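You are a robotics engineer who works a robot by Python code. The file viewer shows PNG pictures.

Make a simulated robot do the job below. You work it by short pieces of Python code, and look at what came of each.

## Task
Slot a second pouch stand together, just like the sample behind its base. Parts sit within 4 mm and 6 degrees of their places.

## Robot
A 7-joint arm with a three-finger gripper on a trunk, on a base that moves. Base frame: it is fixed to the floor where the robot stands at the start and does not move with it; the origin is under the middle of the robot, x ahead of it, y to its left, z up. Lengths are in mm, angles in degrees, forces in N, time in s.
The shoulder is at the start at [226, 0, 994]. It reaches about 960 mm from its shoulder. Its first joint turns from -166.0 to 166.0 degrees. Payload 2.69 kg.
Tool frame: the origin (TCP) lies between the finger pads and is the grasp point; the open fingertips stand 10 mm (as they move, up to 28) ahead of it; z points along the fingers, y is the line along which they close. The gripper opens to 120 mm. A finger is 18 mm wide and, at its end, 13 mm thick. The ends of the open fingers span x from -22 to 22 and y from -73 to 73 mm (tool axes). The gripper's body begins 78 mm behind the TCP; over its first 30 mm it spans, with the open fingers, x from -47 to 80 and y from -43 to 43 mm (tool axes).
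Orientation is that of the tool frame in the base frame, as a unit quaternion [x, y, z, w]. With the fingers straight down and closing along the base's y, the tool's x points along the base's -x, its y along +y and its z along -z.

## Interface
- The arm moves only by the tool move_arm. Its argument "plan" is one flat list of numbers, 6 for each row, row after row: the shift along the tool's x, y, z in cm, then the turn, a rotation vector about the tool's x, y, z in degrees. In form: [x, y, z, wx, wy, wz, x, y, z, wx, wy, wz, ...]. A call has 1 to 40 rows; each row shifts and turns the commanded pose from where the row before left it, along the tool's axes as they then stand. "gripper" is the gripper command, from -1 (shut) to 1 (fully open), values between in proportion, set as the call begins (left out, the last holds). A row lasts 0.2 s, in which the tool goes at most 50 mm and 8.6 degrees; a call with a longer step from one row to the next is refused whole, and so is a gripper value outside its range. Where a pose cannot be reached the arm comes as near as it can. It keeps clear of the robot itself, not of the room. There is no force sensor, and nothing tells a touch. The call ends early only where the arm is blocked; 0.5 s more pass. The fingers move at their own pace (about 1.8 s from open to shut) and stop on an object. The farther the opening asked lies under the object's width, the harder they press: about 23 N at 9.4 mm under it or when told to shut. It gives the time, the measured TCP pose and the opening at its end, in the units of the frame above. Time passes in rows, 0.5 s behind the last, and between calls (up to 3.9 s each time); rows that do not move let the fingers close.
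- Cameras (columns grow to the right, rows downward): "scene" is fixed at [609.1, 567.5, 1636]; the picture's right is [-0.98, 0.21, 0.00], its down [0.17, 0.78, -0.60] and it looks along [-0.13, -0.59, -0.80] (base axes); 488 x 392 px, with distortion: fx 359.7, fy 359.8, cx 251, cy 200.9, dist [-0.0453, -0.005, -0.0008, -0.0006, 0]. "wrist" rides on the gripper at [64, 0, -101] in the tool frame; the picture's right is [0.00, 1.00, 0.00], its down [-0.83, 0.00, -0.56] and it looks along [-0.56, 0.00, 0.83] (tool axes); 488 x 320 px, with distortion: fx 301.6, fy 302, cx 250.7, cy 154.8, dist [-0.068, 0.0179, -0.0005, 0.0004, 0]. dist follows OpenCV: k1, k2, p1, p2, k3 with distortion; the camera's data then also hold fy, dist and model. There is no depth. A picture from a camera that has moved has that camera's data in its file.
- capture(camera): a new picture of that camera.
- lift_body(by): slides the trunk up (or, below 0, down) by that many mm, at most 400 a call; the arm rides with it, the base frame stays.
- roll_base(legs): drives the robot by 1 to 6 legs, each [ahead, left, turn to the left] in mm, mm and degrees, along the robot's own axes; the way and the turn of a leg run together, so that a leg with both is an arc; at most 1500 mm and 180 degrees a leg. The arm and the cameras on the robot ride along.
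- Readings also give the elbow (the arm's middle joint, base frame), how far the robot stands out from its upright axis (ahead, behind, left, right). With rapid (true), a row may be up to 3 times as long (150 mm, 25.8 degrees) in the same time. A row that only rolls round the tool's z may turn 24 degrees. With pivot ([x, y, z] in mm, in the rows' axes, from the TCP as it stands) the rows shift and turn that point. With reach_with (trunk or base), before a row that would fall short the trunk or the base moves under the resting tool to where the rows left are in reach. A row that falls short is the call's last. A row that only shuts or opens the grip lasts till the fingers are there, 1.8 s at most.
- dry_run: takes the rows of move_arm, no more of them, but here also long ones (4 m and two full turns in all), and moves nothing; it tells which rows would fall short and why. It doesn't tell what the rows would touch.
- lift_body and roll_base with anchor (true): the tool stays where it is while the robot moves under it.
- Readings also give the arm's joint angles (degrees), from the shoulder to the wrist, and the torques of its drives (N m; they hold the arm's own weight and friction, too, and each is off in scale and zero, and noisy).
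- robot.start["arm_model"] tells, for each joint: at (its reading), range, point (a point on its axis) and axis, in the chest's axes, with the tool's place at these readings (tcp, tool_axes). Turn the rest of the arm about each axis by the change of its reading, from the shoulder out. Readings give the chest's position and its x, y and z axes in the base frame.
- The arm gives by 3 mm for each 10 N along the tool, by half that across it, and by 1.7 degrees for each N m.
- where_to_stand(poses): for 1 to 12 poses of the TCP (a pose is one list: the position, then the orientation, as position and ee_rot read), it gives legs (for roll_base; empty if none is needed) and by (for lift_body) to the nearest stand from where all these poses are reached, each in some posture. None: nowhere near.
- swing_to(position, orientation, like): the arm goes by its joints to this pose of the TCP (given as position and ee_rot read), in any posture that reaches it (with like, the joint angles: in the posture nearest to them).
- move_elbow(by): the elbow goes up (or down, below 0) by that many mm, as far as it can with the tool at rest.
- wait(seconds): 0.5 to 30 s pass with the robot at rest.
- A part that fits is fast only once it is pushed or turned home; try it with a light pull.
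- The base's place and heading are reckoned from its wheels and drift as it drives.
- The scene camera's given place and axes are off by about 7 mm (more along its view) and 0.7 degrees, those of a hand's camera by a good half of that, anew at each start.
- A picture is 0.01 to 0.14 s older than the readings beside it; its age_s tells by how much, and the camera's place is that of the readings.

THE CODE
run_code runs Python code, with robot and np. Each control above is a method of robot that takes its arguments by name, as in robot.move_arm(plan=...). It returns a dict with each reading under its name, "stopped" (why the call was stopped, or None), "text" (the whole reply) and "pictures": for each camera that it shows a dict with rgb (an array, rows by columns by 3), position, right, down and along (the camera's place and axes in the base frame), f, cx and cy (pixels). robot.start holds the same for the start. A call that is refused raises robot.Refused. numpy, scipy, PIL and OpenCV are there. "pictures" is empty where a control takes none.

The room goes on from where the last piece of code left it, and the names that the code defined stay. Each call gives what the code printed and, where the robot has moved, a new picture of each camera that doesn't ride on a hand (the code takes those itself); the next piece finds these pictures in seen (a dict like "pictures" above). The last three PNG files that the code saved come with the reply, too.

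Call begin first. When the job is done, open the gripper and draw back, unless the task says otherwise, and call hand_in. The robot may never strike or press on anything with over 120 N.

Request:
begin()

```text
The code runs in /workdir/runs/start0.
clock: 0.0
position: [435.3, -236.0, 1018.3]
ee_rot: [0.0, 1.0, 0.0, 0.0]
width: 120.2
joint angles: [-25.2, 117.3, 57.8, 122.4, 49.6, 98.8, 71.6]
joint torques: [-0.28, 10.33, -9.49, -4.38, -0.01, 0.04, 0.02]
elbow: [521.4, 105.2, 1176.8]
trunk travel left (down, up): [-571.0, 42.0]
robot x, y, heading: [0.0, -0.2, 0.1]
stands out: [596.0, 306.0, 306.0, 319.0]
chest position: [125.9, -0.3, 994.2]
chest axes: [[1.0, 0.0, 0.0], [0.0, 1.0, 0.0], [0.0, 0.0, 1.0]]
at 0 s; pictures: scene
```

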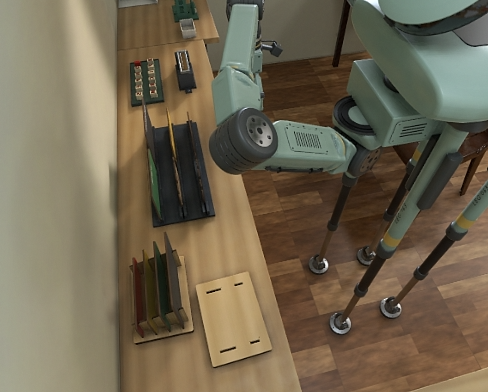

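```python
from PIL import Image
import cv2, pickle
print(robot.start.keys())
for k,v in robot.start.items():
    if k!='pictures': print(k, v)
p=robot.start['pictures']['scene']
print({k:v for k,v in p.items() if k!='rgb'})
Image.fromarray(p['rgb']).resize((488*3,392*3),Image.LANCZOS).save('s.png')
w=robot.capture(camera='wrist')
print(w.keys())
print({k:v for k,v in w['pictures']['wrist'].items() if k!='rgb'})
Image.fromarray(w['pictures']['wrist']['rgb']).resize((488*2,320*2),Image.LANCZOS).save('w.png')
```

```text
dict_keys(['stopped', 'text', 'clock', 'position', 'ee_rot', 'width', 'joint angles', 'joint torques', 'elbow', 'trunk travel left (down, up)', 'robot x, y, heading', 'stands out', 'chest position', 'chest axes', 'pictures', 'arm_model'])
stopped None
text clock: 0.0
position: [435.3, -236.0, 1018.3]
ee_rot: [0.0, 1.0, 0.0, 0.0]
width: 120.2
joint angles: [-25.2, 117.3, 57.8, 122.4, 49.6, 98.8, 71.6]
joint torques: [-0.28, 10.33, -9.49, -4.38, -0.01, 0.04, 0.02]
elbow: [521.4, 105.2, 1176.8]
trunk travel left (down, up): [-571.0, 42.0]
robot x, y, heading: [0.0, -0.2, 0.1]
stands out: [596.0, 306.0, 306.0, 319.0]
chest position: [125.9, -0.3, 994.2]
chest axes: [[1.0, 0.0, 0.0], [0.0, 1.0, 0.0], [0.0, 0.0, 1.0]]
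clock 0.0
position [435.3, -236.0, 1018.3]
ee_rot [0.0, 1.0, 0.0, 0.0]
width 120.2
joint angles [-25.2, 117.3, 57.8, 122.4, 49.6, 98.8, 71.6]
joint torques [-0.28, 10.33, -9.49, -4.38, -0.01, 0.04, 0.02]
elbow [521.4, 105.2, 1176.8]
trunk travel left (down, up) [-571.0, 42.0]
robot x, y, heading [0.0, -0.2, 0.1]
stands out [596.0, 306.0, 306.0, 319.0]
chest position [125.9, -0.3, 994.2]
chest axes [[1.0, 0.0, 0.0], [0.0, 1.0, 0.0], [0.0, 0.0, 1.0]]
arm_model {'at': [-25.25, 117.3, 57.84, 122.37, 49.58, 98.84, 71.62], 'range': [[-164.0, 164.0], [-66.0, 124.0], [-147.0, 147.0], [2.0, 147.0], [-164.0, 164.0], [-115.0, 115.0], [-172.0, 172.0]], 'point': [[100.0, 0.0, 100.0], [100.0, 0.0, 0.0], [186.8, 40.9, 49.5], [394.3, 105.8, 181.8], [385.0, -7.4, 222.1], [308.7, -236.9, 259.8], [308.6, -236.9, 189.8]], 'axis': [[0.0, 0.0, -1.0], [0.4265, -0.9045, 0.0], [0.8037, 0.379, 0.4587], [0.5782, -0.3158, -0.7523], [-0.3118, -0.9376, 0.1539], [0.9489, -0.3155, 0.0], [-0.0001, -0.0002, -1.0]], 'slides': [False, False, False, False, False, False, False], 'tcp': [308.6, -237.0, 24.4], 'tool_axes': [[-1.0, 0.0002, 0.0001], [0.0002, 1.0, -0.0002], [-0.0001, -0.0002, -1.0]]}
{'position': array([ 609.1,  567.5, 1636. ]), 'right': array([-0.9773,  0.2117,  0.    ]), 'down': array([ 0.1691,  0.7804, -0.602 ]), 'along': array([-0.1275, -0.5884, -0.7985]), 'f': 359.7, 'cx': 251.0, 'cy': 200.9, 'fy': 359.8, 'dist': array([-0.0453, -0.005 , -0.0008, -0.0006,  0.    ]), 'model': 'radial', 'age_s': 0.03}
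dict_keys(['stopped', 'text', 'taken', 'pictures'])
{'position': array([ 369.5, -236.9, 1120.8]), 'right': array([-3.6e-03,  1.0e+00,  6.0e-04]), 'down': array([0.8314, 0.0027, 0.5556]), 'along': array([ 0.5556,  0.0026, -0.8314]), 'f': 301.6, 'cx': 250.7, 'cy': 154.8, 'fy': 302.0, 'dist': array([-0.068 ,  0.0179, -0.0005,  0.0004,  0.    ]), 'model': 'radial', 'age_s': 0.026}
at 0 s; pictures: s.png, w.png
```

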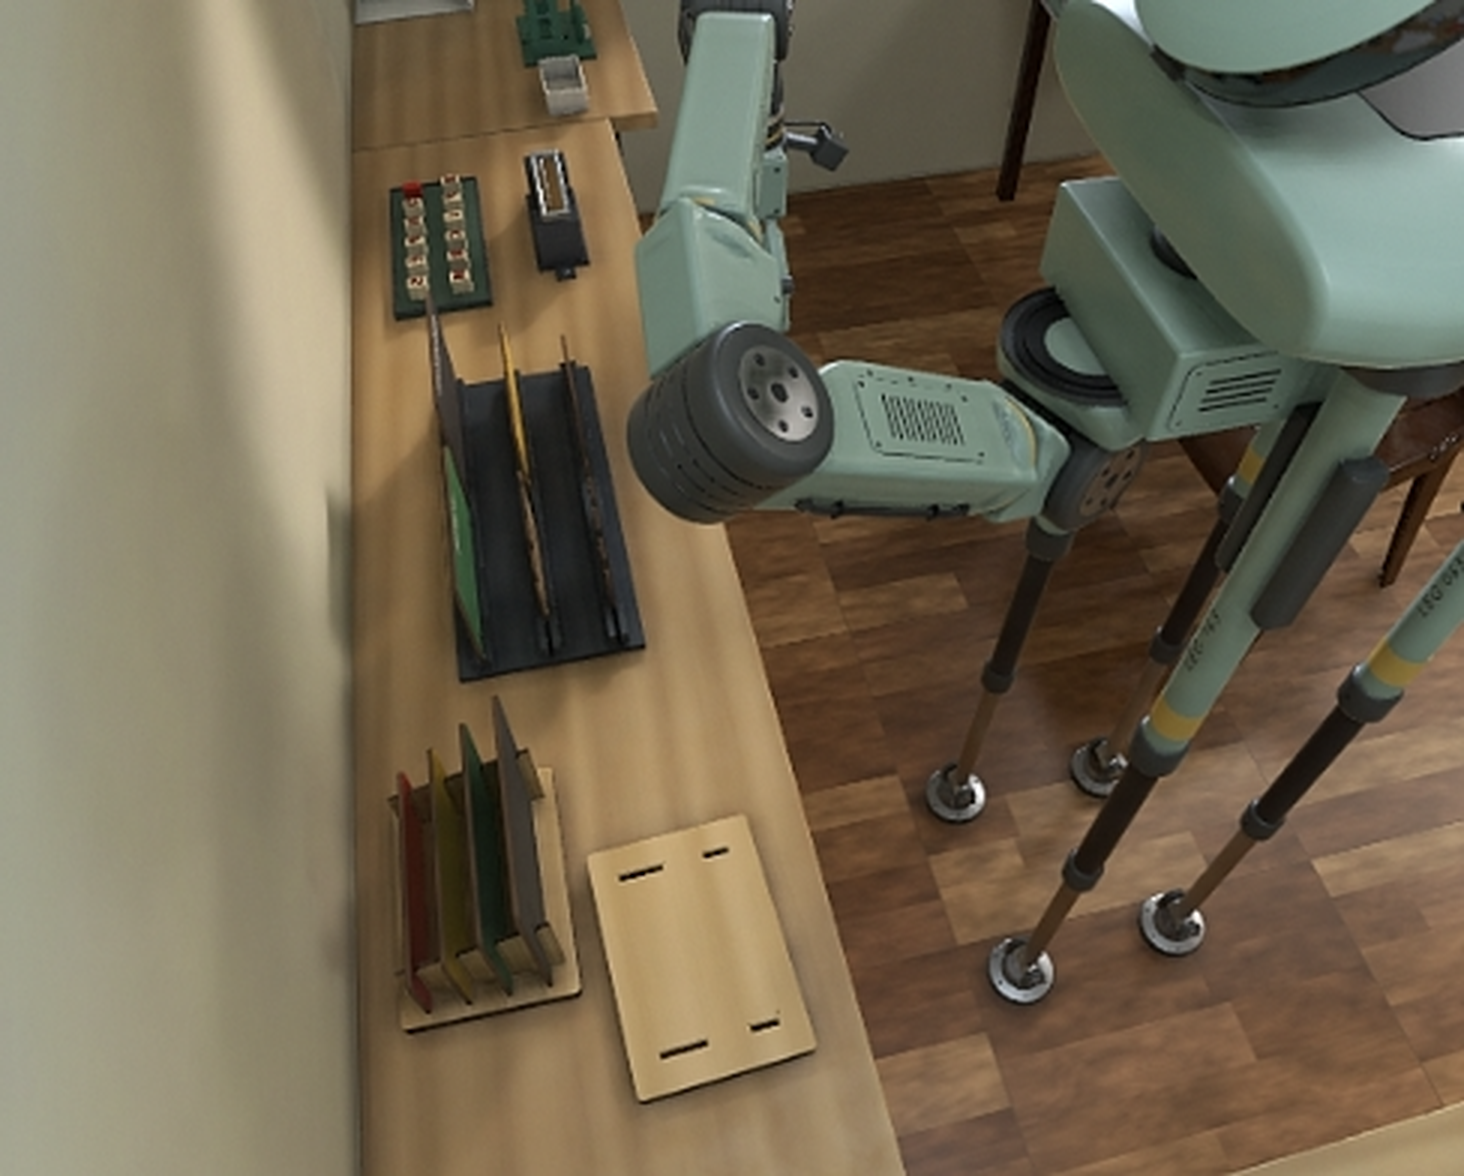

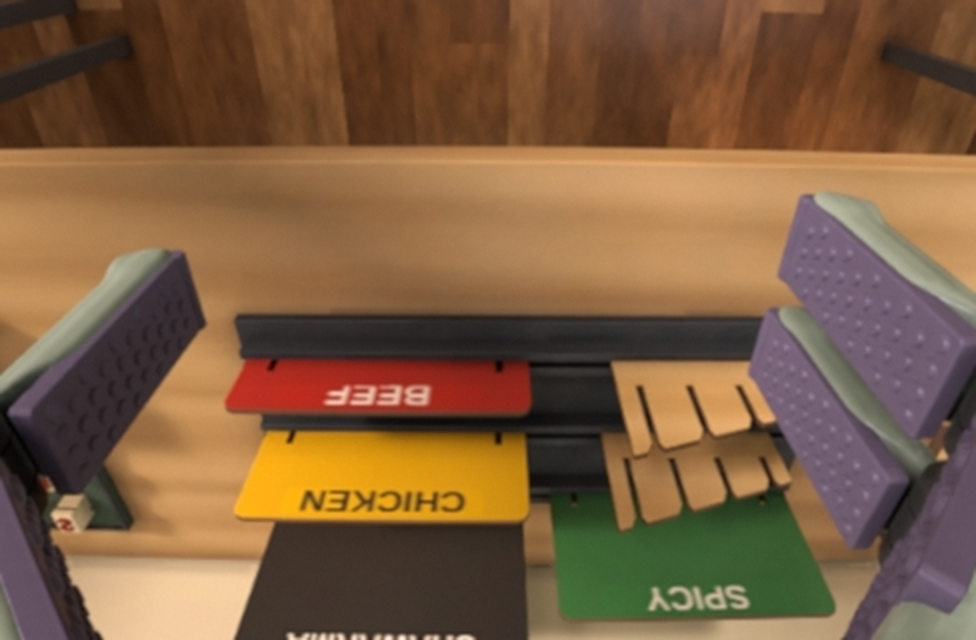

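```python
lib = r'''
import numpy as np, cv2, pickle, os
from PIL import Image, ImageDraw
from scipy.spatial.transform import Rotation as Rot
np.set_printoptions(precision=2, suppress=True, linewidth=160)
def camR(p): return np.array([p['right'],p['down'],p['along']],float)
def camK(p): return np.array([[p['f'],0,p['cx']],[0,p['fy'],p['cy']],[0,0,1.]])
def proj(p,X):
    X=np.atleast_2d(np.array(X,float)); c=(X-p['position'])@camR(p).T
    x=c[:,0]/c[:,2]; y=c[:,1]/c[:,2]; k1,k2,p1,p2,k3=p['dist']; r2=x*x+y*y
    s=1+k1*r2+k2*r2*r2+k3*r2**3
    xd=x*s+2*p1*x*y+p2*(r2+2*x*x); yd=y*s+p1*(r2+2*y*y)+2*p2*x*y
    return np.stack([p['f']*xd+p['cx'],p['fy']*yd+p['cy']],1)
def ray(p,uv):
    uv=np.array(uv,float).reshape(-1,1,2)
    n=cv2.undistortPointsIter(uv,camK(p),np.array(p['dist'],float),None,None,(3,50,1e-9)).reshape(-1,2)
    d=np.c_[n,np.ones(len(n))]@camR(p)
    return d/np.linalg.norm(d,axis=1,keepdims=True)
def onplane(p,uv,val,ax=2):
    d=ray(p,uv); t=(val-p['position'][ax])/d[:,ax]
    return p['position']+d*t[:,None]
def tri(obs):
    A=np.zeros((3,3));b=np.zeros(3)
    for p,uv in obs:
        d=ray(p,uv)[0]; M=np.eye(3)-np.outer(d,d); A+=M; b+=M@p['position']
    X=np.linalg.solve(A,b)
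    return X,[float(np.linalg.norm(proj(p,X)[0]-uv)) for p,uv in obs]
'''
open('lib.py','w').write(lib); exec(lib)
S0=robot.start['pictures']['scene']; W0=w['pictures']['wrist']
print(w['text'], w['taken'])
# rack corner near robot, -y side
print(tri([(S0,(588/3,366/3)),(W0,(238/2,316/2))]))
for z in (700,750,800,850):
    print(z, onplane(S0,[(745/3,815/3),(815/3,1048/3),(640/3,1100/3),(588/3,857/3)],z).tolist(), onplane(S0,[(355/3,700/3),(780/3,680/3)],z), onplane(W0,[(244,75)],z))
```

```text
taken 
(array([ 587.87, -407.42,  810.18]), [1.672927778354701, 4.476710646903556])
700 [[520.386320768886, 122.412965103381, 699.9999999999999], [507.5320015486848, 343.4370182670506, 700.0], [656.5371279718075, 353.24170483859257, 700.0], [671.2384033321888, 133.5064678709303, 700.0000000000001]] [[883.98 -86.43 700.  ]
 [453.57 -18.8  700.  ]] [[ 513.53 -245.7   700.  ]]
750 [[525.1252993602917, 146.18898192478161, 750.0], [512.9576424915969, 355.40619464167395, 750.0], [654.003093357929, 364.68712658866775, 750.0], [667.9190441798282, 156.68988304876524, 750.0]] [[869.29 -51.5  750.  ]
 [461.88  12.52 750.  ]] [[ 496.41 -244.65  750.  ]]
800 [[529.8642779516973, 169.96499874618223, 800.0], [518.383283434509, 367.3753710162973, 800.0], [651.4690587440502, 376.13254833874294, 800.0], [664.5996850274678, 179.87329822660013, 800.0]] [[854.61 -16.56 800.  ]
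 [470.19  43.84 800.  ]] [[ 479.3  -243.61  800.  ]]
850 [[534.603256543103, 193.7410155675828, 850.0], [523.8089243774211, 379.3445473909207, 850.0], [648.9350241301717, 387.5779700888181, 850.0], [661.2803258751072, 203.05671340443507, 850.0]] [[839.93  18.37 850.  ]
 [478.49  75.16 850.  ]] [[ 462.19 -242.56  850.  ]]
at 0 s; pictures: none, as the robot has not moved
```

```python
lib2 = r'''
ST={'p':np.array(robot.start['position'],float),'R':Rot.from_quat(robot.start['ee_rot']),'last':robot.start}
PICS={}
def pose(r=None):
    r=r or ST['last']; return np.array(r['position'],float),Rot.from_quat(r['ee_rot'])
def rows_to(p0,R0,p1,R1,step=30.,astep=7.):
    rv=(R0.inv()*R1).as_rotvec(); n=int(max(1,np.ceil(np.linalg.norm(p1-p0)/step),np.ceil(np.degrees(np.linalg.norm(rv))/astep)))
    rows=[];R=R0
    for i in range(n):
        d=R.inv().apply((p1-p0)/n); rows.append(list(d/10)+list(np.degrees(rv/n))); R=R*Rot.from_rotvec(rv/n)
    return rows
def flat(rows): return [float(round(v,5)) for r in rows for v in r]
def show(r):
    p,R=pose(r); e=np.degrees((R*ST['R'].inv()).as_rotvec())
    print('t',r['clock'],'pos',p,'err',p-ST['p'],'rot err',e,'w',r['width'],'stop',r['stopped'])
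    print('   q',r['joint angles'],'tq',r['joint torques'],'elb',r['elbow'])
def sync(r=None):
    if r is not None: ST['last']=r
    ST['p'],ST['R']=pose()
def go(p=None,R=None,step=30.,astep=7.,grip=None,quiet=False,hold=0,**kw):
    p=ST['p'].copy() if p is None else np.array(p,float); R=ST['R'] if R is None else R
    rows=rows_to(ST['p'],ST['R'],p,R,step,astep)+[[0]*6]*hold
    while rows:
        a=dict(plan=flat(rows[:40]),**kw); rows=rows[40:]
        if grip is not None: a['gripper']=float(grip)
        r=robot.move_arm(**a); ST['last']=r
        if r['stopped']:
            print('STOPPED',r['text']); sync(); return r
    ST['p'],ST['R']=p,R
    if not quiet: show(r)
    return r
def dry(wps,p0=None,R0=None):
    p0=ST['p'] if p0 is None else p0; R0=ST['R'] if R0 is None else R0; rows=[]
    for p,R in wps:
        rows+=rows_to(p0,R0,np.array(p,float),R,150,25); p0,R0=np.array(p,float),R
    r=robot.dry_run(plan=flat(rows)); print(r['text']); return r
def gw(mm): return float(np.clip(mm/60.-1,-1,1))
DOWN=Rot.from_quat([0,1,0,0])
def ori(yaw=0,pitch=0,roll=0):
    # base-frame: yaw about z; pitch>0 swings the fingertips towards the camera's side; roll about the closing axis' normal
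    return Rot.from_euler('z',yaw,degrees=True)*Rot.from_euler('y',pitch,degrees=True)*Rot.from_euler('x',roll,degrees=True)*DOWN
def cap(name,cam='wrist',save=True,sc=2,rot=False):
    p=dict(robot.capture(camera=cam)['pictures'][cam]); p['tcp'],p['Rt']=pose(); p['width']=ST['last']['width']; PICS[name]=p
    pickle.dump(p,open('pic_%s.pkl'%name,'wb'))
    if save:
        im=Image.fromarray(p['rgb']); im=im.resize((im.width*sc,im.height*sc),Image.BICUBIC)
        if rot: im=im.rotate(180)
        im.save(name+'.png')
    return p
def crop(p,x0,y0,x1,y1,sc,name,pts=None,lines=None,grid=10,gamma=1.):
    rgb=p['rgb']
    if gamma!=1: rgb=(255*(rgb/255.)**gamma).astype(np.uint8)
    im=Image.fromarray(rgb).crop((x0,y0,x1,y1)).resize(((x1-x0)*sc,(y1-y0)*sc),Image.BICUBIC); d=ImageDraw.Draw(im)
    f=lambda u,v:((u-x0+.5)*sc-.5,(v-y0+.5)*sc-.5)
    if grid:
        for u in range(-(-x0//grid)*grid,x1,grid):
            a,_=f(u,0); d.line([(a,0),(a,6)],fill=(0,255,255)); d.text((a-8,7),str(u),fill=(0,255,255))
        for v in range(-(-y0//grid)*grid,y1,grid):
            _,b=f(0,v); d.line([(0,b),(6,b)],fill=(0,255,255)); d.text((8,b-5),str(v),fill=(0,255,255))
    for u,v in (pts if pts is not None else []):
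        a,b=f(u,v); d.ellipse([a-2,b-2,a+2,b+2],outline=(255,0,255))
    for L in (lines or []):
        d.line([f(u,v) for u,v in L],fill=(0,255,255),width=1)
    if name: im.save(name+'.png')
    return im
'''
open('lib2.py','w').write(lib2); exec(lib2)
print(tri([(S0,(502/3,324/3)),(W0,(238/2,517/2))]))
print(tri([(S0,(563/3,336/3)),(W0,(228/2,410/2))]))
print(tri([(S0,(446/3,447/3)),(W0,(833/2,612/2))]))
dry([([435,-236,1150],DOWN),([560,-236,1150],DOWN)])
dry([([435,-236,1150],DOWN),([560,270,1150],DOWN),([700,270,1150],DOWN)])
```

```text
(array([ 673.82, -396.76,  895.37]), [0.9472533652801809, 2.6356846129576477])
(array([ 611.7 , -396.71,  868.24]), [0.9826953753749642, 2.825442236164094])
(array([694.68, -83.47, 982.64]), [17.80317659373369, 42.395170529205885])
every row is in reach
would fall short: row 3, 4, 5, 6 (row 3: the arm would meet the robot's body; short by 37.0 mm and 0.0 degrees; no clear posture reaches the last pose from here; it does with the base 200.0 mm ahead and 0.0 to the left; it does with the tool turned by [15.0, 0.0, 0.0] degrees about the base axes; with reach_with the robot looks for a place from which the rows are in reach)
at 0 s; pictures: scene
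```

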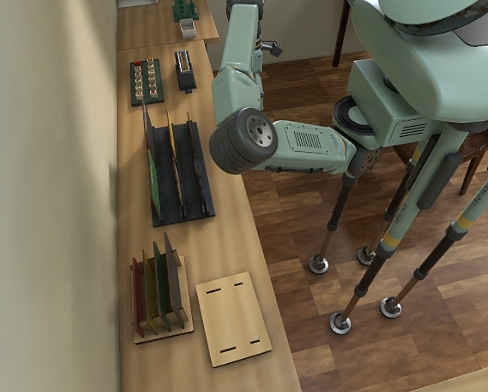

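```python
for z in (1020,1060,1100):
    print(z); dry([([435,-236,z],DOWN),([520,-236,z],DOWN),([560,0,z],DOWN),([560,270,z],DOWN),([700,270,z],DOWN)])
print(robot.where_to_stand(poses=[[590,180,900,0,1,0,0],[590,360,900,0,1,0,0],[610,-300,900,0,0.7071,0.7071,0][:3]+list(ori(90).as_quat())])['text'])
```

```text
1020
every row is in reach
1060
every row is in reach
1100
would fall short: row 5, 6, 7 (row 5: the arm would meet the robot's body; short by 24.0 mm and 0.0 degrees; another posture of the arm reaches the last pose; with reach_with the robot looks for a place from which the rows are in reach)
legs: []
by: 0.0
at 0 s; pictures: scene
```

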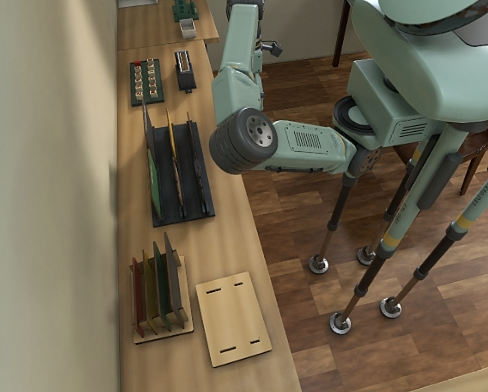

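```python
PICS['w0']=dict(W0); PICS['w0']['tcp'],PICS['w0']['Rt']=pose(robot.start); PICS['s0']=S0
go([500,-310,1020]); cap('r1',rot=True)
go([500,-110,1020]); cap('r2',rot=True)
go([540,100,1020]); cap('b0',rot=True)
```

```text
t 1.3 pos [ 499.6 -312.1 1019.9] err [-0.4 -2.1 -0.1] rot err [0.34 0.11 0.  ] w 120.2 stop None
   q [-11.7, 115.2, 67.6, 105.7, 58.8, 102.6, 77.5] tq [-0.62, 13.62, -11.75, -3.2, 0.06, -0.02, 0.0] elb [545.0, 33.8, 1158.8]
t 3.2 pos [ 497.8 -111.9 1021. ] err [-2.2 -1.9  1. ] rot err [-0.11 -0.11 -0.11] w 120.2 stop None
   q [-48.2, 109.7, 52.3, 125.3, 50.9, 105.8, 90.5] tq [0.04, 11.48, -8.71, -4.32, -0.04, 0.1, -0.01] elb [468.6, 228.6, 1135.7]
t 5.4 pos [ 538.3   99.  1022.4] err [-1.7 -1.   2.4] rot err [-0.11  0.   -0.11] w 120.2 stop None
   q [-85.0, 110.6, 56.3, 120.1, 54.0, 105.8, 133.5] tq [-0.24, 11.51, -9.62, -3.45, -0.01, 0.03, 0.05] elb [285.3, 326.1, 1135.8]
at 5 s; pictures: scene, r1.png, r2.png, b0.png
```

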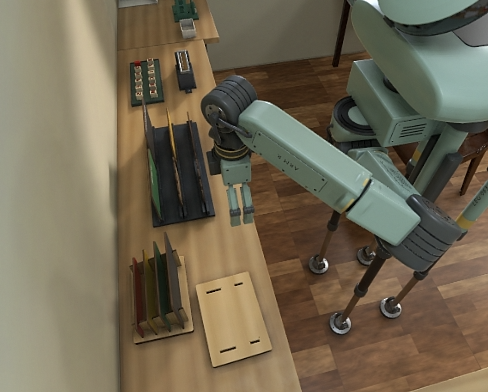

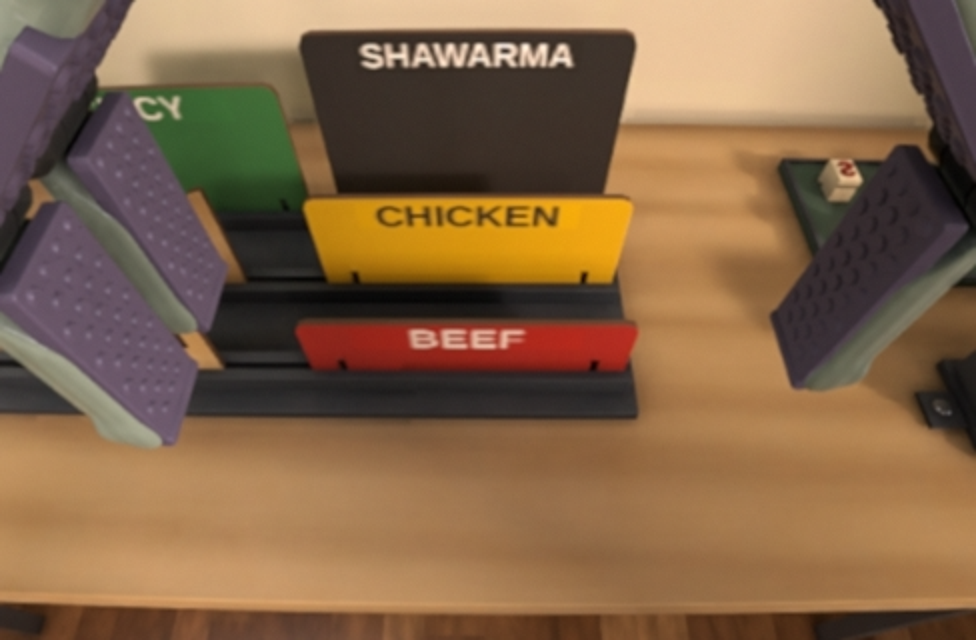

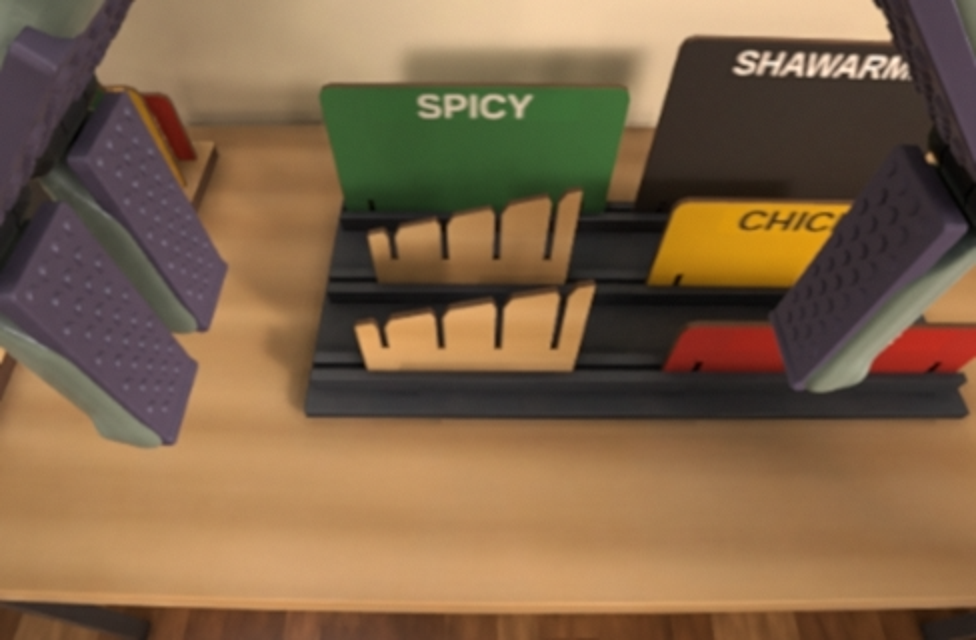

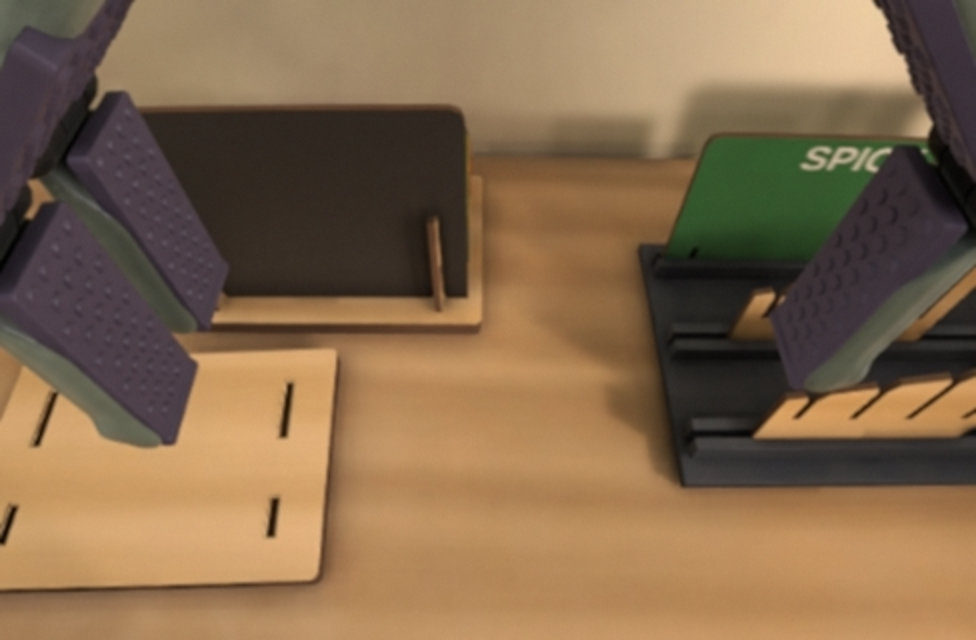

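```python
lib3=r'''
def settle(t=0.5):
    r=robot.wait(seconds=t); ST['last']=r; return r
def snap(name,save=True,rot=True,t=0.6,sc=2):
    settle(t); return cap(name,rot=rot,save=save,sc=sc)
def mount(p):
    return p['Rt'].inv().apply(p['position']-p['tcp']), p['Rt'].inv()*Rot.from_matrix(camR(p).T)
AM=robot.start['arm_model']
def fk(q,chest=None):
    chest=np.array(ST['last']['chest position'] if chest is None else chest,float)
    R=np.eye(3);t=np.zeros(3);pts=[]
    for i in range(7):
        a=np.array(AM['axis'][i],float);a/=np.linalg.norm(a);c=np.array(AM['point'][i],float)
        pts.append(R@c+t+chest)
        Ri=Rot.from_rotvec(a*np.radians(q[i]-AM['at'][i])).as_matrix()
        t=R@(c-Ri@c)+t; R=R@Ri
    return R@np.array(AM['tcp'])+t+chest, Rot.from_matrix(R@np.array(AM['tool_axes']).T), np.array(pts)
'''
open('lib3.py','w').write(lib3); exec(lib3)
r=settle(1); show(r); print(r['text'])
print(fk(r['joint angles'])[0])
cap('b0',save=False)
for k in ('w0','r1','r2','b0'):
    a,b=mount(PICS[k]); print(k,a,b.as_rotvec(degrees=True))
dry([([540,272,1020],DOWN),([520,272,920],DOWN)])
dry([([540,272,1020],ori(90))]);dry([([540,272,1020],ori(-90))])
```

```text
t 6.4 pos [ 538.3   98.9 1022.4] err [-1.7 -1.1  2.4] rot err [0.   0.   0.11] w 120.2 stop None
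   q [-85.0, 110.6, 56.3, 120.1, 54.1, 105.8, 133.4] tq [-0.27, 11.75, -9.98, -3.69, 0.04, 0.04, 0.03] elb [286.0, 325.9, 1139.5]
clock: 6.4
position: [538.3, 98.9, 1022.4]
ee_rot: [-0.001, 1.0, 0.0, 0.0]
width: 120.2
joint angles: [-85.0, 110.6, 56.3, 120.1, 54.1, 105.8, 133.4]
joint torques: [-0.27, 11.75, -9.98, -3.69, 0.04, 0.04, 0.03]
elbow: [286.0, 325.9, 1139.5]
trunk travel left (down, up): [-571.0, 42.0]
robot x, y, heading: [0.0, -0.2, 0.1]
stands out: [590.0, 306.0, 401.0, 306.0]
chest position: [125.9, -0.3, 993.8]
chest axes: [[1.0, 0.0, 0.0], [0.0, 1.0, 0.0], [0.0, 0.0, 1.0]]
[ 539.11   98.16 1021.52]
w0 [  65.8   -0.9 -102.5] [-26.5  -26.35  86.96]
r1 [  63.61   -0.18 -103.08] [-26.27 -26.44  87.03]
r2 [  64.5    -0.33 -102.13] [-26.45 -26.4   86.79]
b0 [  62.7    -0.97 -100.2 ] [-26.47 -26.44  87.01]
every row is in reach
every row is in reach
would fall short: row 2, 3, 4 (row 2: joint 6, 7 at its end (1 is at the shoulder); short by 24.0 mm and 12.0 degrees; another posture of the arm reaches the last pose; with reach_with the robot looks for a place from which the rows are in reach)
at 6 s; pictures: scene
```

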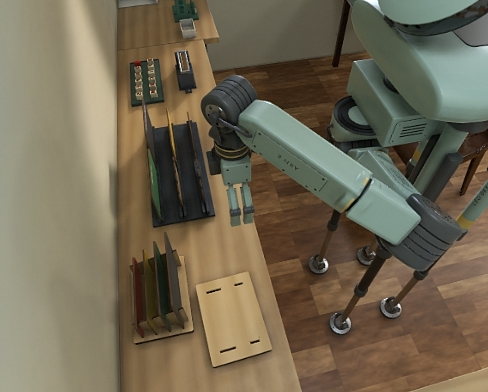

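```python
go([540,272,1020]); snap('b1')
go([510,272,930]); snap('b2')
go([545,200,900]); snap('b3')
```

```text
t 8.1 pos [ 539.3  272.2 1019.6] err [-0.7  0.2 -0.4] rot err [0.   0.   0.11] w 120.2 stop None
   q [-98.1, 108.2, 63.2, 105.9, 63.6, 109.1, 163.2] tq [-0.21, 14.93, -11.89, -2.51, 0.12, -0.04, -0.01] elb [210.1, 337.9, 1124.0]
t 10.0 pos [509.8 270.3 929.5] err [-0.2 -1.7 -0.5] rot err [0.   0.   0.11] w 120.2 stop None
   q [-104.6, 100.7, 68.7, 118.6, 70.0, 102.9, 161.7] tq [0.07, 14.0, -11.83, -2.23, 0.04, 0.01, -0.01] elb [172.0, 350.7, 1070.6]
t 11.6 pos [543.8 198.9 900. ] err [-1.2 -1.1  0. ] rot err [0.11 0.11 0.11] w 120.2 stop None
   q [-95.9, 101.3, 72.2, 123.8, 70.6, 98.2, 149.0] tq [-0.67, 12.86, -12.0, -2.08, -0.01, -0.03, 0.08] elb [224.2, 351.7, 1076.1]
at 12 s; pictures: scene, b1.png, b2.png, b3.png
```

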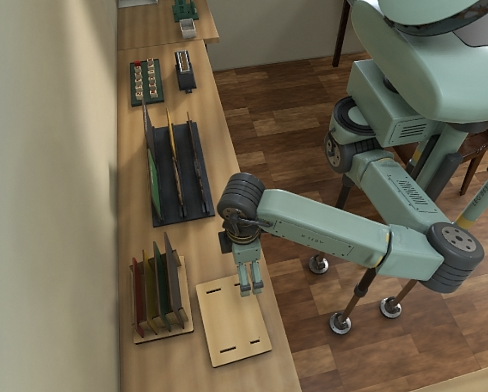

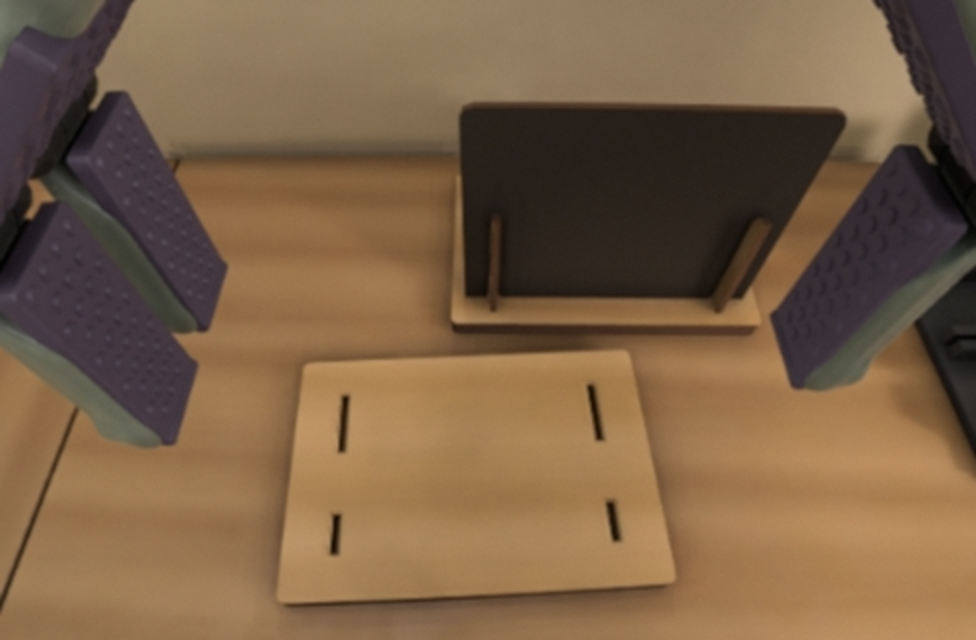

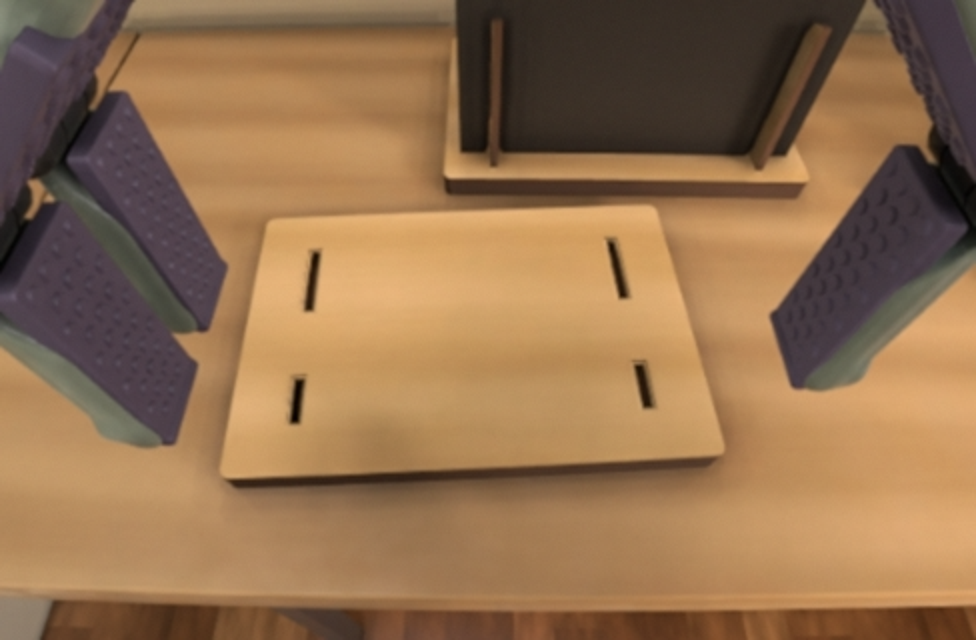

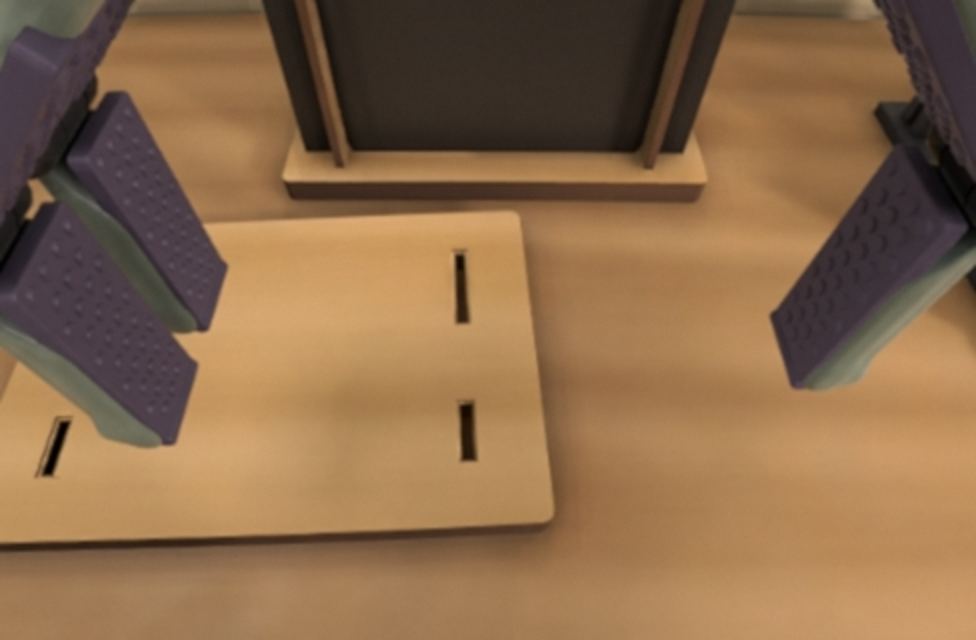

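```python
def U(u,v,sc=2): # pixel in a rotated, enlarged picture -> original
    return (487-((u+.5)/sc-.5), 319-((v+.5)/sc-.5))
P=PICS
for nm,o in dict(
 farL=[('b1',303,364),('b2',266,219)], farR=[('b1',629,349),('b2',656,205),('b3',519,210),('b0',338,348)],
 nearR=[('b1',677,584),('b2',726,455),('b3',555,521),('b0',321,580)], nearL=[('b1',277,603),('b2',219,479)],
 sampL=[('b1',451,323),('b2',444,178),('b3',282,181)], sampR=[('b1',762,325),('b2',811,182),('b3',708,183),('b0',482,324)],
 sampLb=[('b2',447,193),('b3',290,198)], combLtop=[('b1',496,217),('b2',497,20)], combRtop=[('b1',762,219),('b2',821,26),('b0',433,217)],
 darkR=[('b1',850,110),('b0',465,105)]).items():
    print(nm,tri([(P[k],U(u,v)) for k,u,v in o]))
for z in (795,800,805,810):
    print(z,onplane(P['b1'],[U(300,158)],z),onplane(P['b2'],[U(300,29)],z),onplane(P['b3'],[U(800,15)],z),onplane(P['r1'],[U(700,125)],z))
```

```text
farL (array([648.36, 369.56, 824.15]), [0.06653629128556904, 0.1109984781906269])
farR (array([664.24, 179.45, 817.49]), [0.631686759576483, 1.0562490641162474, 2.5779148416177606, 1.058033398502742])
nearR (array([532.9 , 172.78, 814.34]), [1.6484001916786153, 1.38972973516556, 3.801783157540863, 2.226134914202338])
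nearL (array([520.98, 362.84, 821.15]), [0.047602360287015574, 0.10692055051414924])
sampL (array([680.21, 285.53, 819.41]), [0.22395339952101093, 1.0526381544703944, 1.4971306538773945])
sampR (array([682.37,  93.41, 817.37]), [0.7511259258586084, 1.4362354642190862, 2.5148971556674584, 0.762917912136692])
sampLb (array([678.85, 284.2 , 810.19]), [1.1185327404207972, 1.302557653895133])
combLtop (array([693.09, 260.48, 897.41]), [0.03362222750645239, 0.07172840454764111])
combRtop (array([696.55, 119.62, 895.52]), [0.8971320547438919, 0.6522522363794275, 0.47434455428621275])
darkR (array([703.41, 102.28, 958.48]), [0.40279058556483655, 0.4343973210910051])
795 [[858.77 413.58 795.  ]] [[869.33 398.61 795.  ]] [[869.82 -17.84 795.  ]] [[ 863.28 -505.81  795.  ]]
800 [[852.89 411.41 800.  ]] [[860.41 395.89 800.  ]] [[860.36 -12.59 800.  ]] [[ 856.77 -502.87  800.  ]]
805 [[847.01 409.23 805.  ]] [[851.49 393.17 805.  ]] [[850.9   -7.33 805.  ]] [[ 850.27 -499.93  805.  ]]
810 [[841.13 407.06 810.  ]] [[842.58 390.45 810.  ]] [[841.44  -2.08 810.  ]] [[ 843.76 -496.99  810.  ]]
at 12 s; pictures: none, as the robot has not moved
```

```python
go([545,200,1000])
go([590,200,1000],ori(90)); snap('b4')
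go([590,190,910],ori(90)); snap('b5')
go([590,120,1010],ori(90))
dry([([700,60,1010],ori(90)),([710,150,1010],ori(180))])
go([700,60,1010],ori(90)); snap('b6')
```

```text
t 13.4 pos [ 544.7  199.5 1000.4] err [-0.3 -0.5  0.4] rot err [ 0.   -0.11  0.11] w 120.2 stop None
   q [-94.6, 108.2, 62.0, 114.9, 60.7, 105.8, 151.0] tq [0.02, 12.71, -10.77, -2.88, 0.1, 0.04, 0.01] elb [228.6, 338.3, 1117.7]
t 16.4 pos [ 590.1  199.9 1002.3] err [ 0.1 -0.1  2.3] rot err [0.24 0.24 0.08] w 120.2 stop None
   q [-88.4, 111.6, 67.4, 107.9, 61.9, 103.4, 62.8] tq [-0.51, 13.45, -11.87, -2.71, 0.03, 0.07, 0.05] elb [267.7, 328.8, 1141.4]
t 18.2 pos [590.1 191.2 909.5] err [ 0.1  1.2 -0.5] rot err [ 0.24  0.24 -0.08] w 120.2 stop None
   q [-88.9, 105.3, 75.4, 116.7, 69.7, 95.9, 59.3] tq [-0.78, 13.75, -12.36, -2.16, -0.02, -0.03, 0.05] elb [265.9, 344.8, 1101.3]
t 20.2 pos [ 589.7  118.4 1010.5] err [-0.3 -1.6  0.5] rot err [ 0.24  0.24 -0.08] w 120.2 stop None
   q [-81.8, 113.5, 64.4, 112.4, 57.9, 102.6, 50.6] tq [-0.1, 12.91, -10.64, -3.6, -0.06, 0.06, 0.01] elb [300.8, 314.5, 1152.5]
every row is in reach
t 21.6 pos [ 698.6   59.5 1010.1] err [-1.4 -0.5  0.1] rot err [ 0.16  0.16 -0.08] w 120.2 stop None
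   q [-60.6, 116.2, 75.2, 94.7, 62.1, 101.2, 49.7] tq [-0.56, 15.59, -12.13, -2.92, 0.03, -0.03, -0.02] elb [413.4, 264.1, 1159.5]
at 22 s; pictures: scene, b4.png, b5.png, b6.png
```

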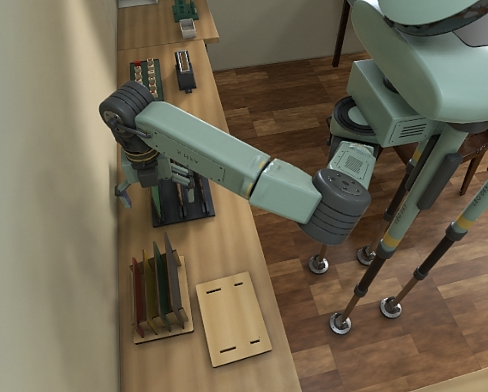

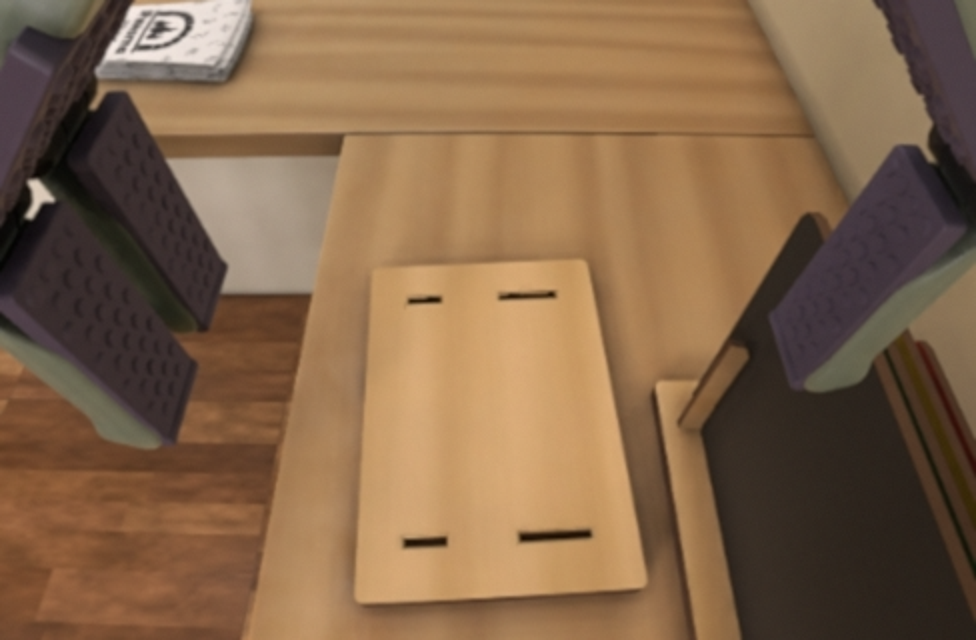

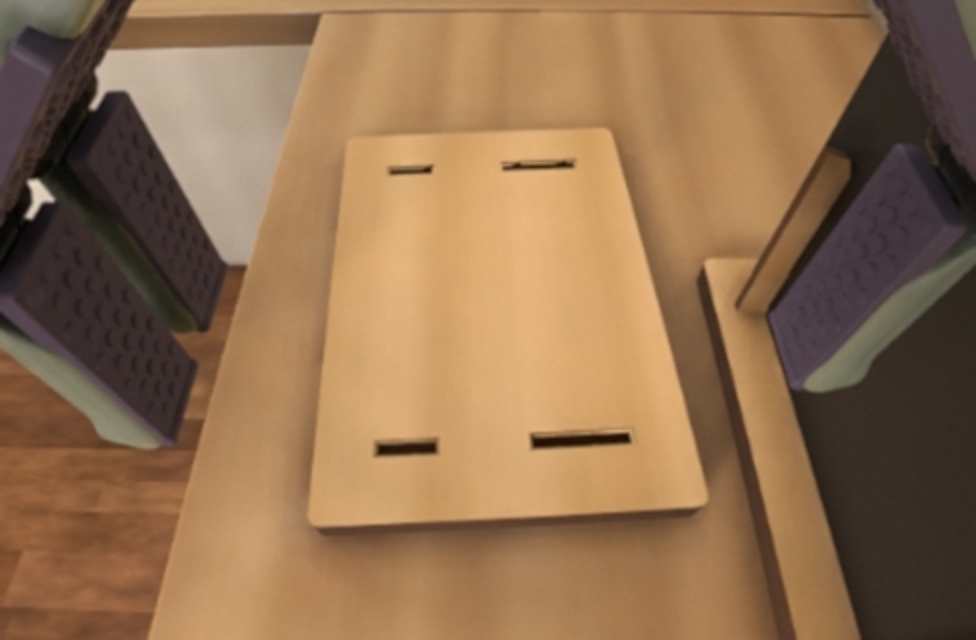

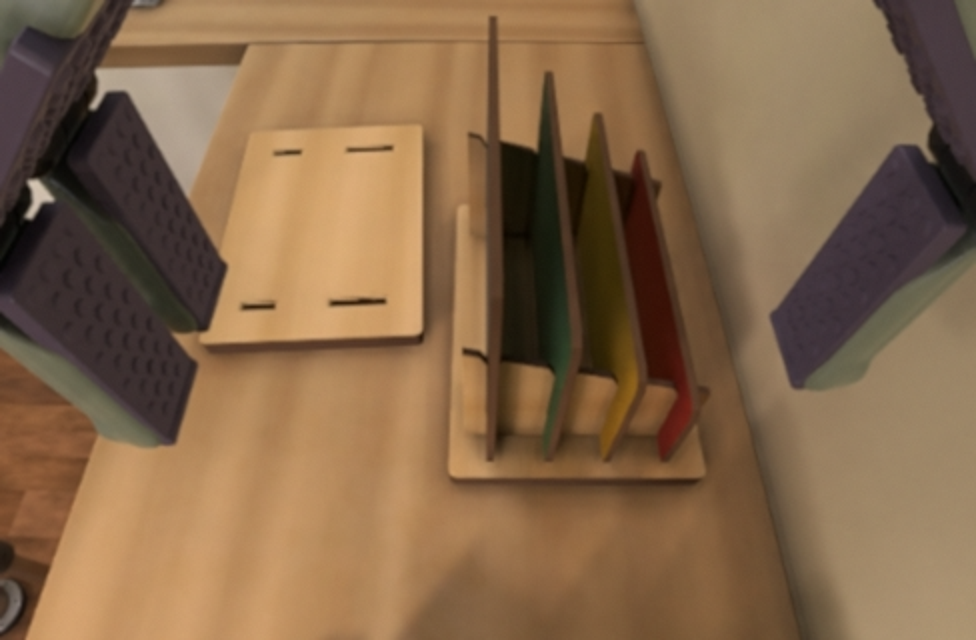

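```python
go([700,120,1010],ori(180))
go([722,190,1005],ori(180)); snap('b7',rot=True)
go([620,272,1000],ori(180)); snap('b8')
go([610,272,930],ori(180)); snap('b9')
```

```text
t 25.2 pos [ 699.5  120.1 1010.5] err [-0.5  0.1  0.5] rot err [-0.11 -0.11 -0.23] w 120.2 stop None
   q [-66.3, 116.1, 76.3, 92.4, 62.7, 101.0, -31.9] tq [0.21, 16.15, -11.79, -3.12, 0.02, 0.03, 0.07] elb [388.7, 281.3, 1159.3]
t 26.2 pos [ 722.9  189.  1005.6] err [ 0.9 -1.   0.6] rot err [-0.23  0.   -0.34] w 120.2 stop None
   q [-66.8, 114.0, 79.0, 83.1, 66.6, 102.7, -21.0] tq [-0.45, 17.92, -12.2, -2.42, 0.05, -0.09, -0.01] elb [386.0, 287.8, 1146.4]
t 28.2 pos [ 620.5  272.  1000.8] err [0.5 0.  0.8] rot err [-0.11 -0.34 -0.46] w 120.2 stop None
   q [-87.2, 111.7, 72.7, 95.6, 66.0, 103.5, -14.3] tq [-0.2, 16.31, -12.1, -2.83, -0.06, 0.05, -0.02] elb [276.8, 330.3, 1138.0]
t 29.8 pos [610.4 270.3 929.3] err [ 0.4 -1.7 -0.7] rot err [-0.11 -0.23 -0.34] w 120.2 stop None
   q [-89.9, 106.6, 77.3, 103.8, 70.7, 97.7, -16.8] tq [-0.46, 16.01, -13.17, -2.47, -0.07, 0.01, 0.07] elb [260.3, 342.2, 1101.7]
at 30 s; pictures: scene, b7.png, b8.png, b9.png
```

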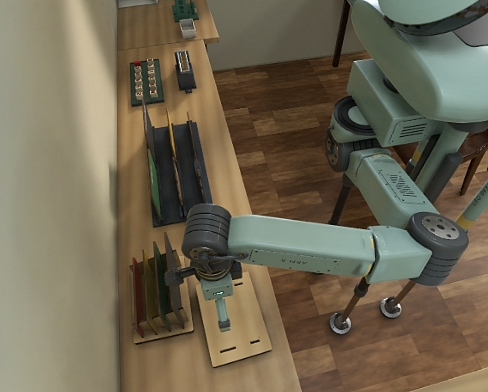

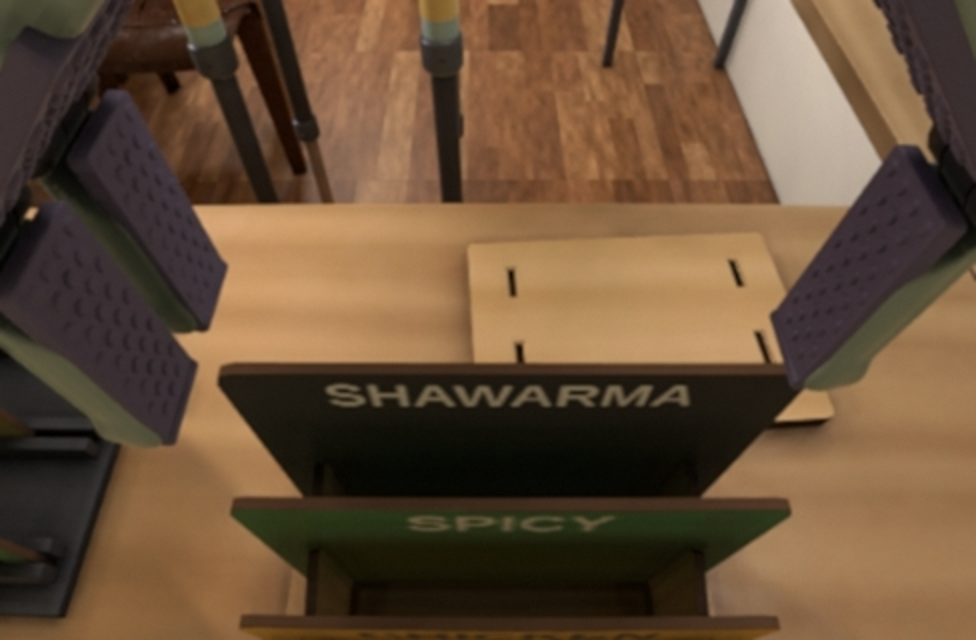

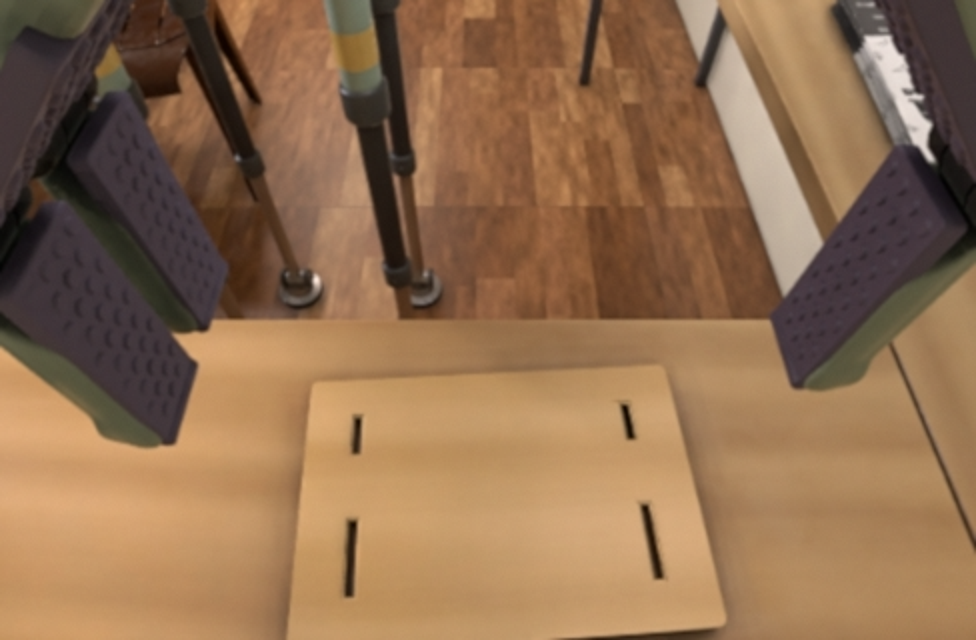

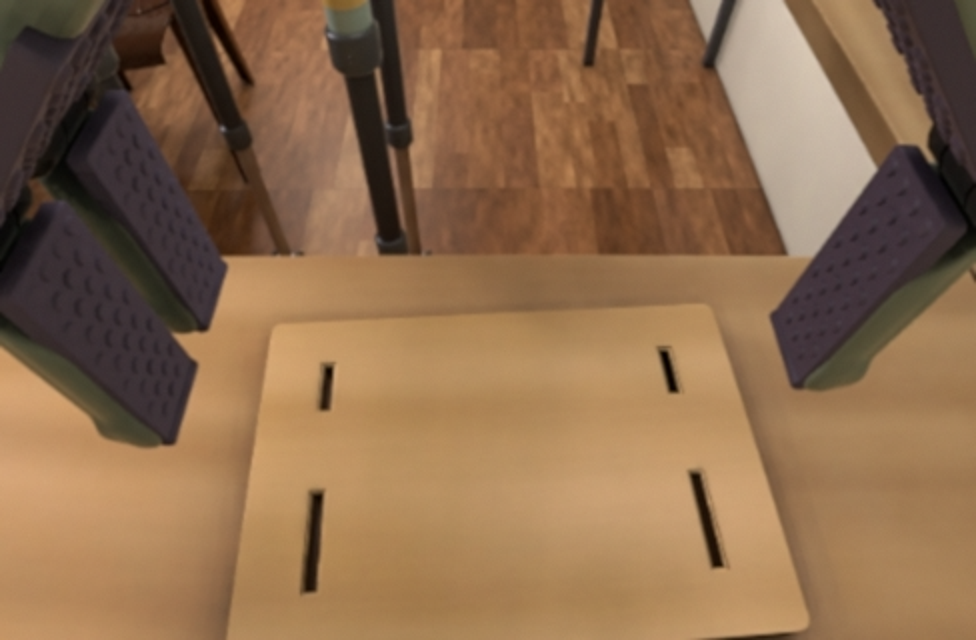

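```python
go([590,272,930],ori(90))
go([590,205,860],ori(90)); snap('b10',save=False)
go([586,350,860],ori(90)); snap('b11',save=False)
crop(P['b10'],120,70,380,190,5,'c1'); crop(P['b11'],120,70,380,190,5,'c2')
Image.fromarray(P['b10']['rgb']).resize((976,640),Image.BICUBIC).save('c3.png')
```

```text
t 33.4 pos [590.1 271.5 929.5] err [ 0.1 -0.5 -0.5] rot err [-0.08 -0.08 -0.16] w 120.2 stop None
   q [-92.2, 102.5, 73.6, 107.1, 72.9, 101.5, 71.7] tq [-0.21, 15.53, -12.9, -1.99, 0.04, 0.09, 0.03] elb [243.7, 351.5, 1083.7]
t 34.7 pos [589.1 204.2 860.6] err [-0.9 -0.8  0.6] rot err [-0.   -0.16  0.  ] w 120.2 stop None
   q [-89.6, 98.9, 79.4, 118.5, 77.1, 94.9, 59.7] tq [-0.14, 13.91, -12.42, -1.75, -0.05, -0.05, 0.07] elb [263.4, 353.5, 1059.0]
t 36.6 pos [585.1 349.  858. ] err [-0.9 -1.  -2. ] rot err [-0.49  0.    0.  ] w 120.2 stop None
   q [-95.4, 97.1, 81.3, 101.2, 80.9, 97.0, 83.2] tq [-0.32, 17.64, -13.58, -1.05, 0.04, 0.0, 0.05] elb [224.6, 356.1, 1044.5]
at 37 s; pictures: scene, c1.png, c2.png, c3.png
```

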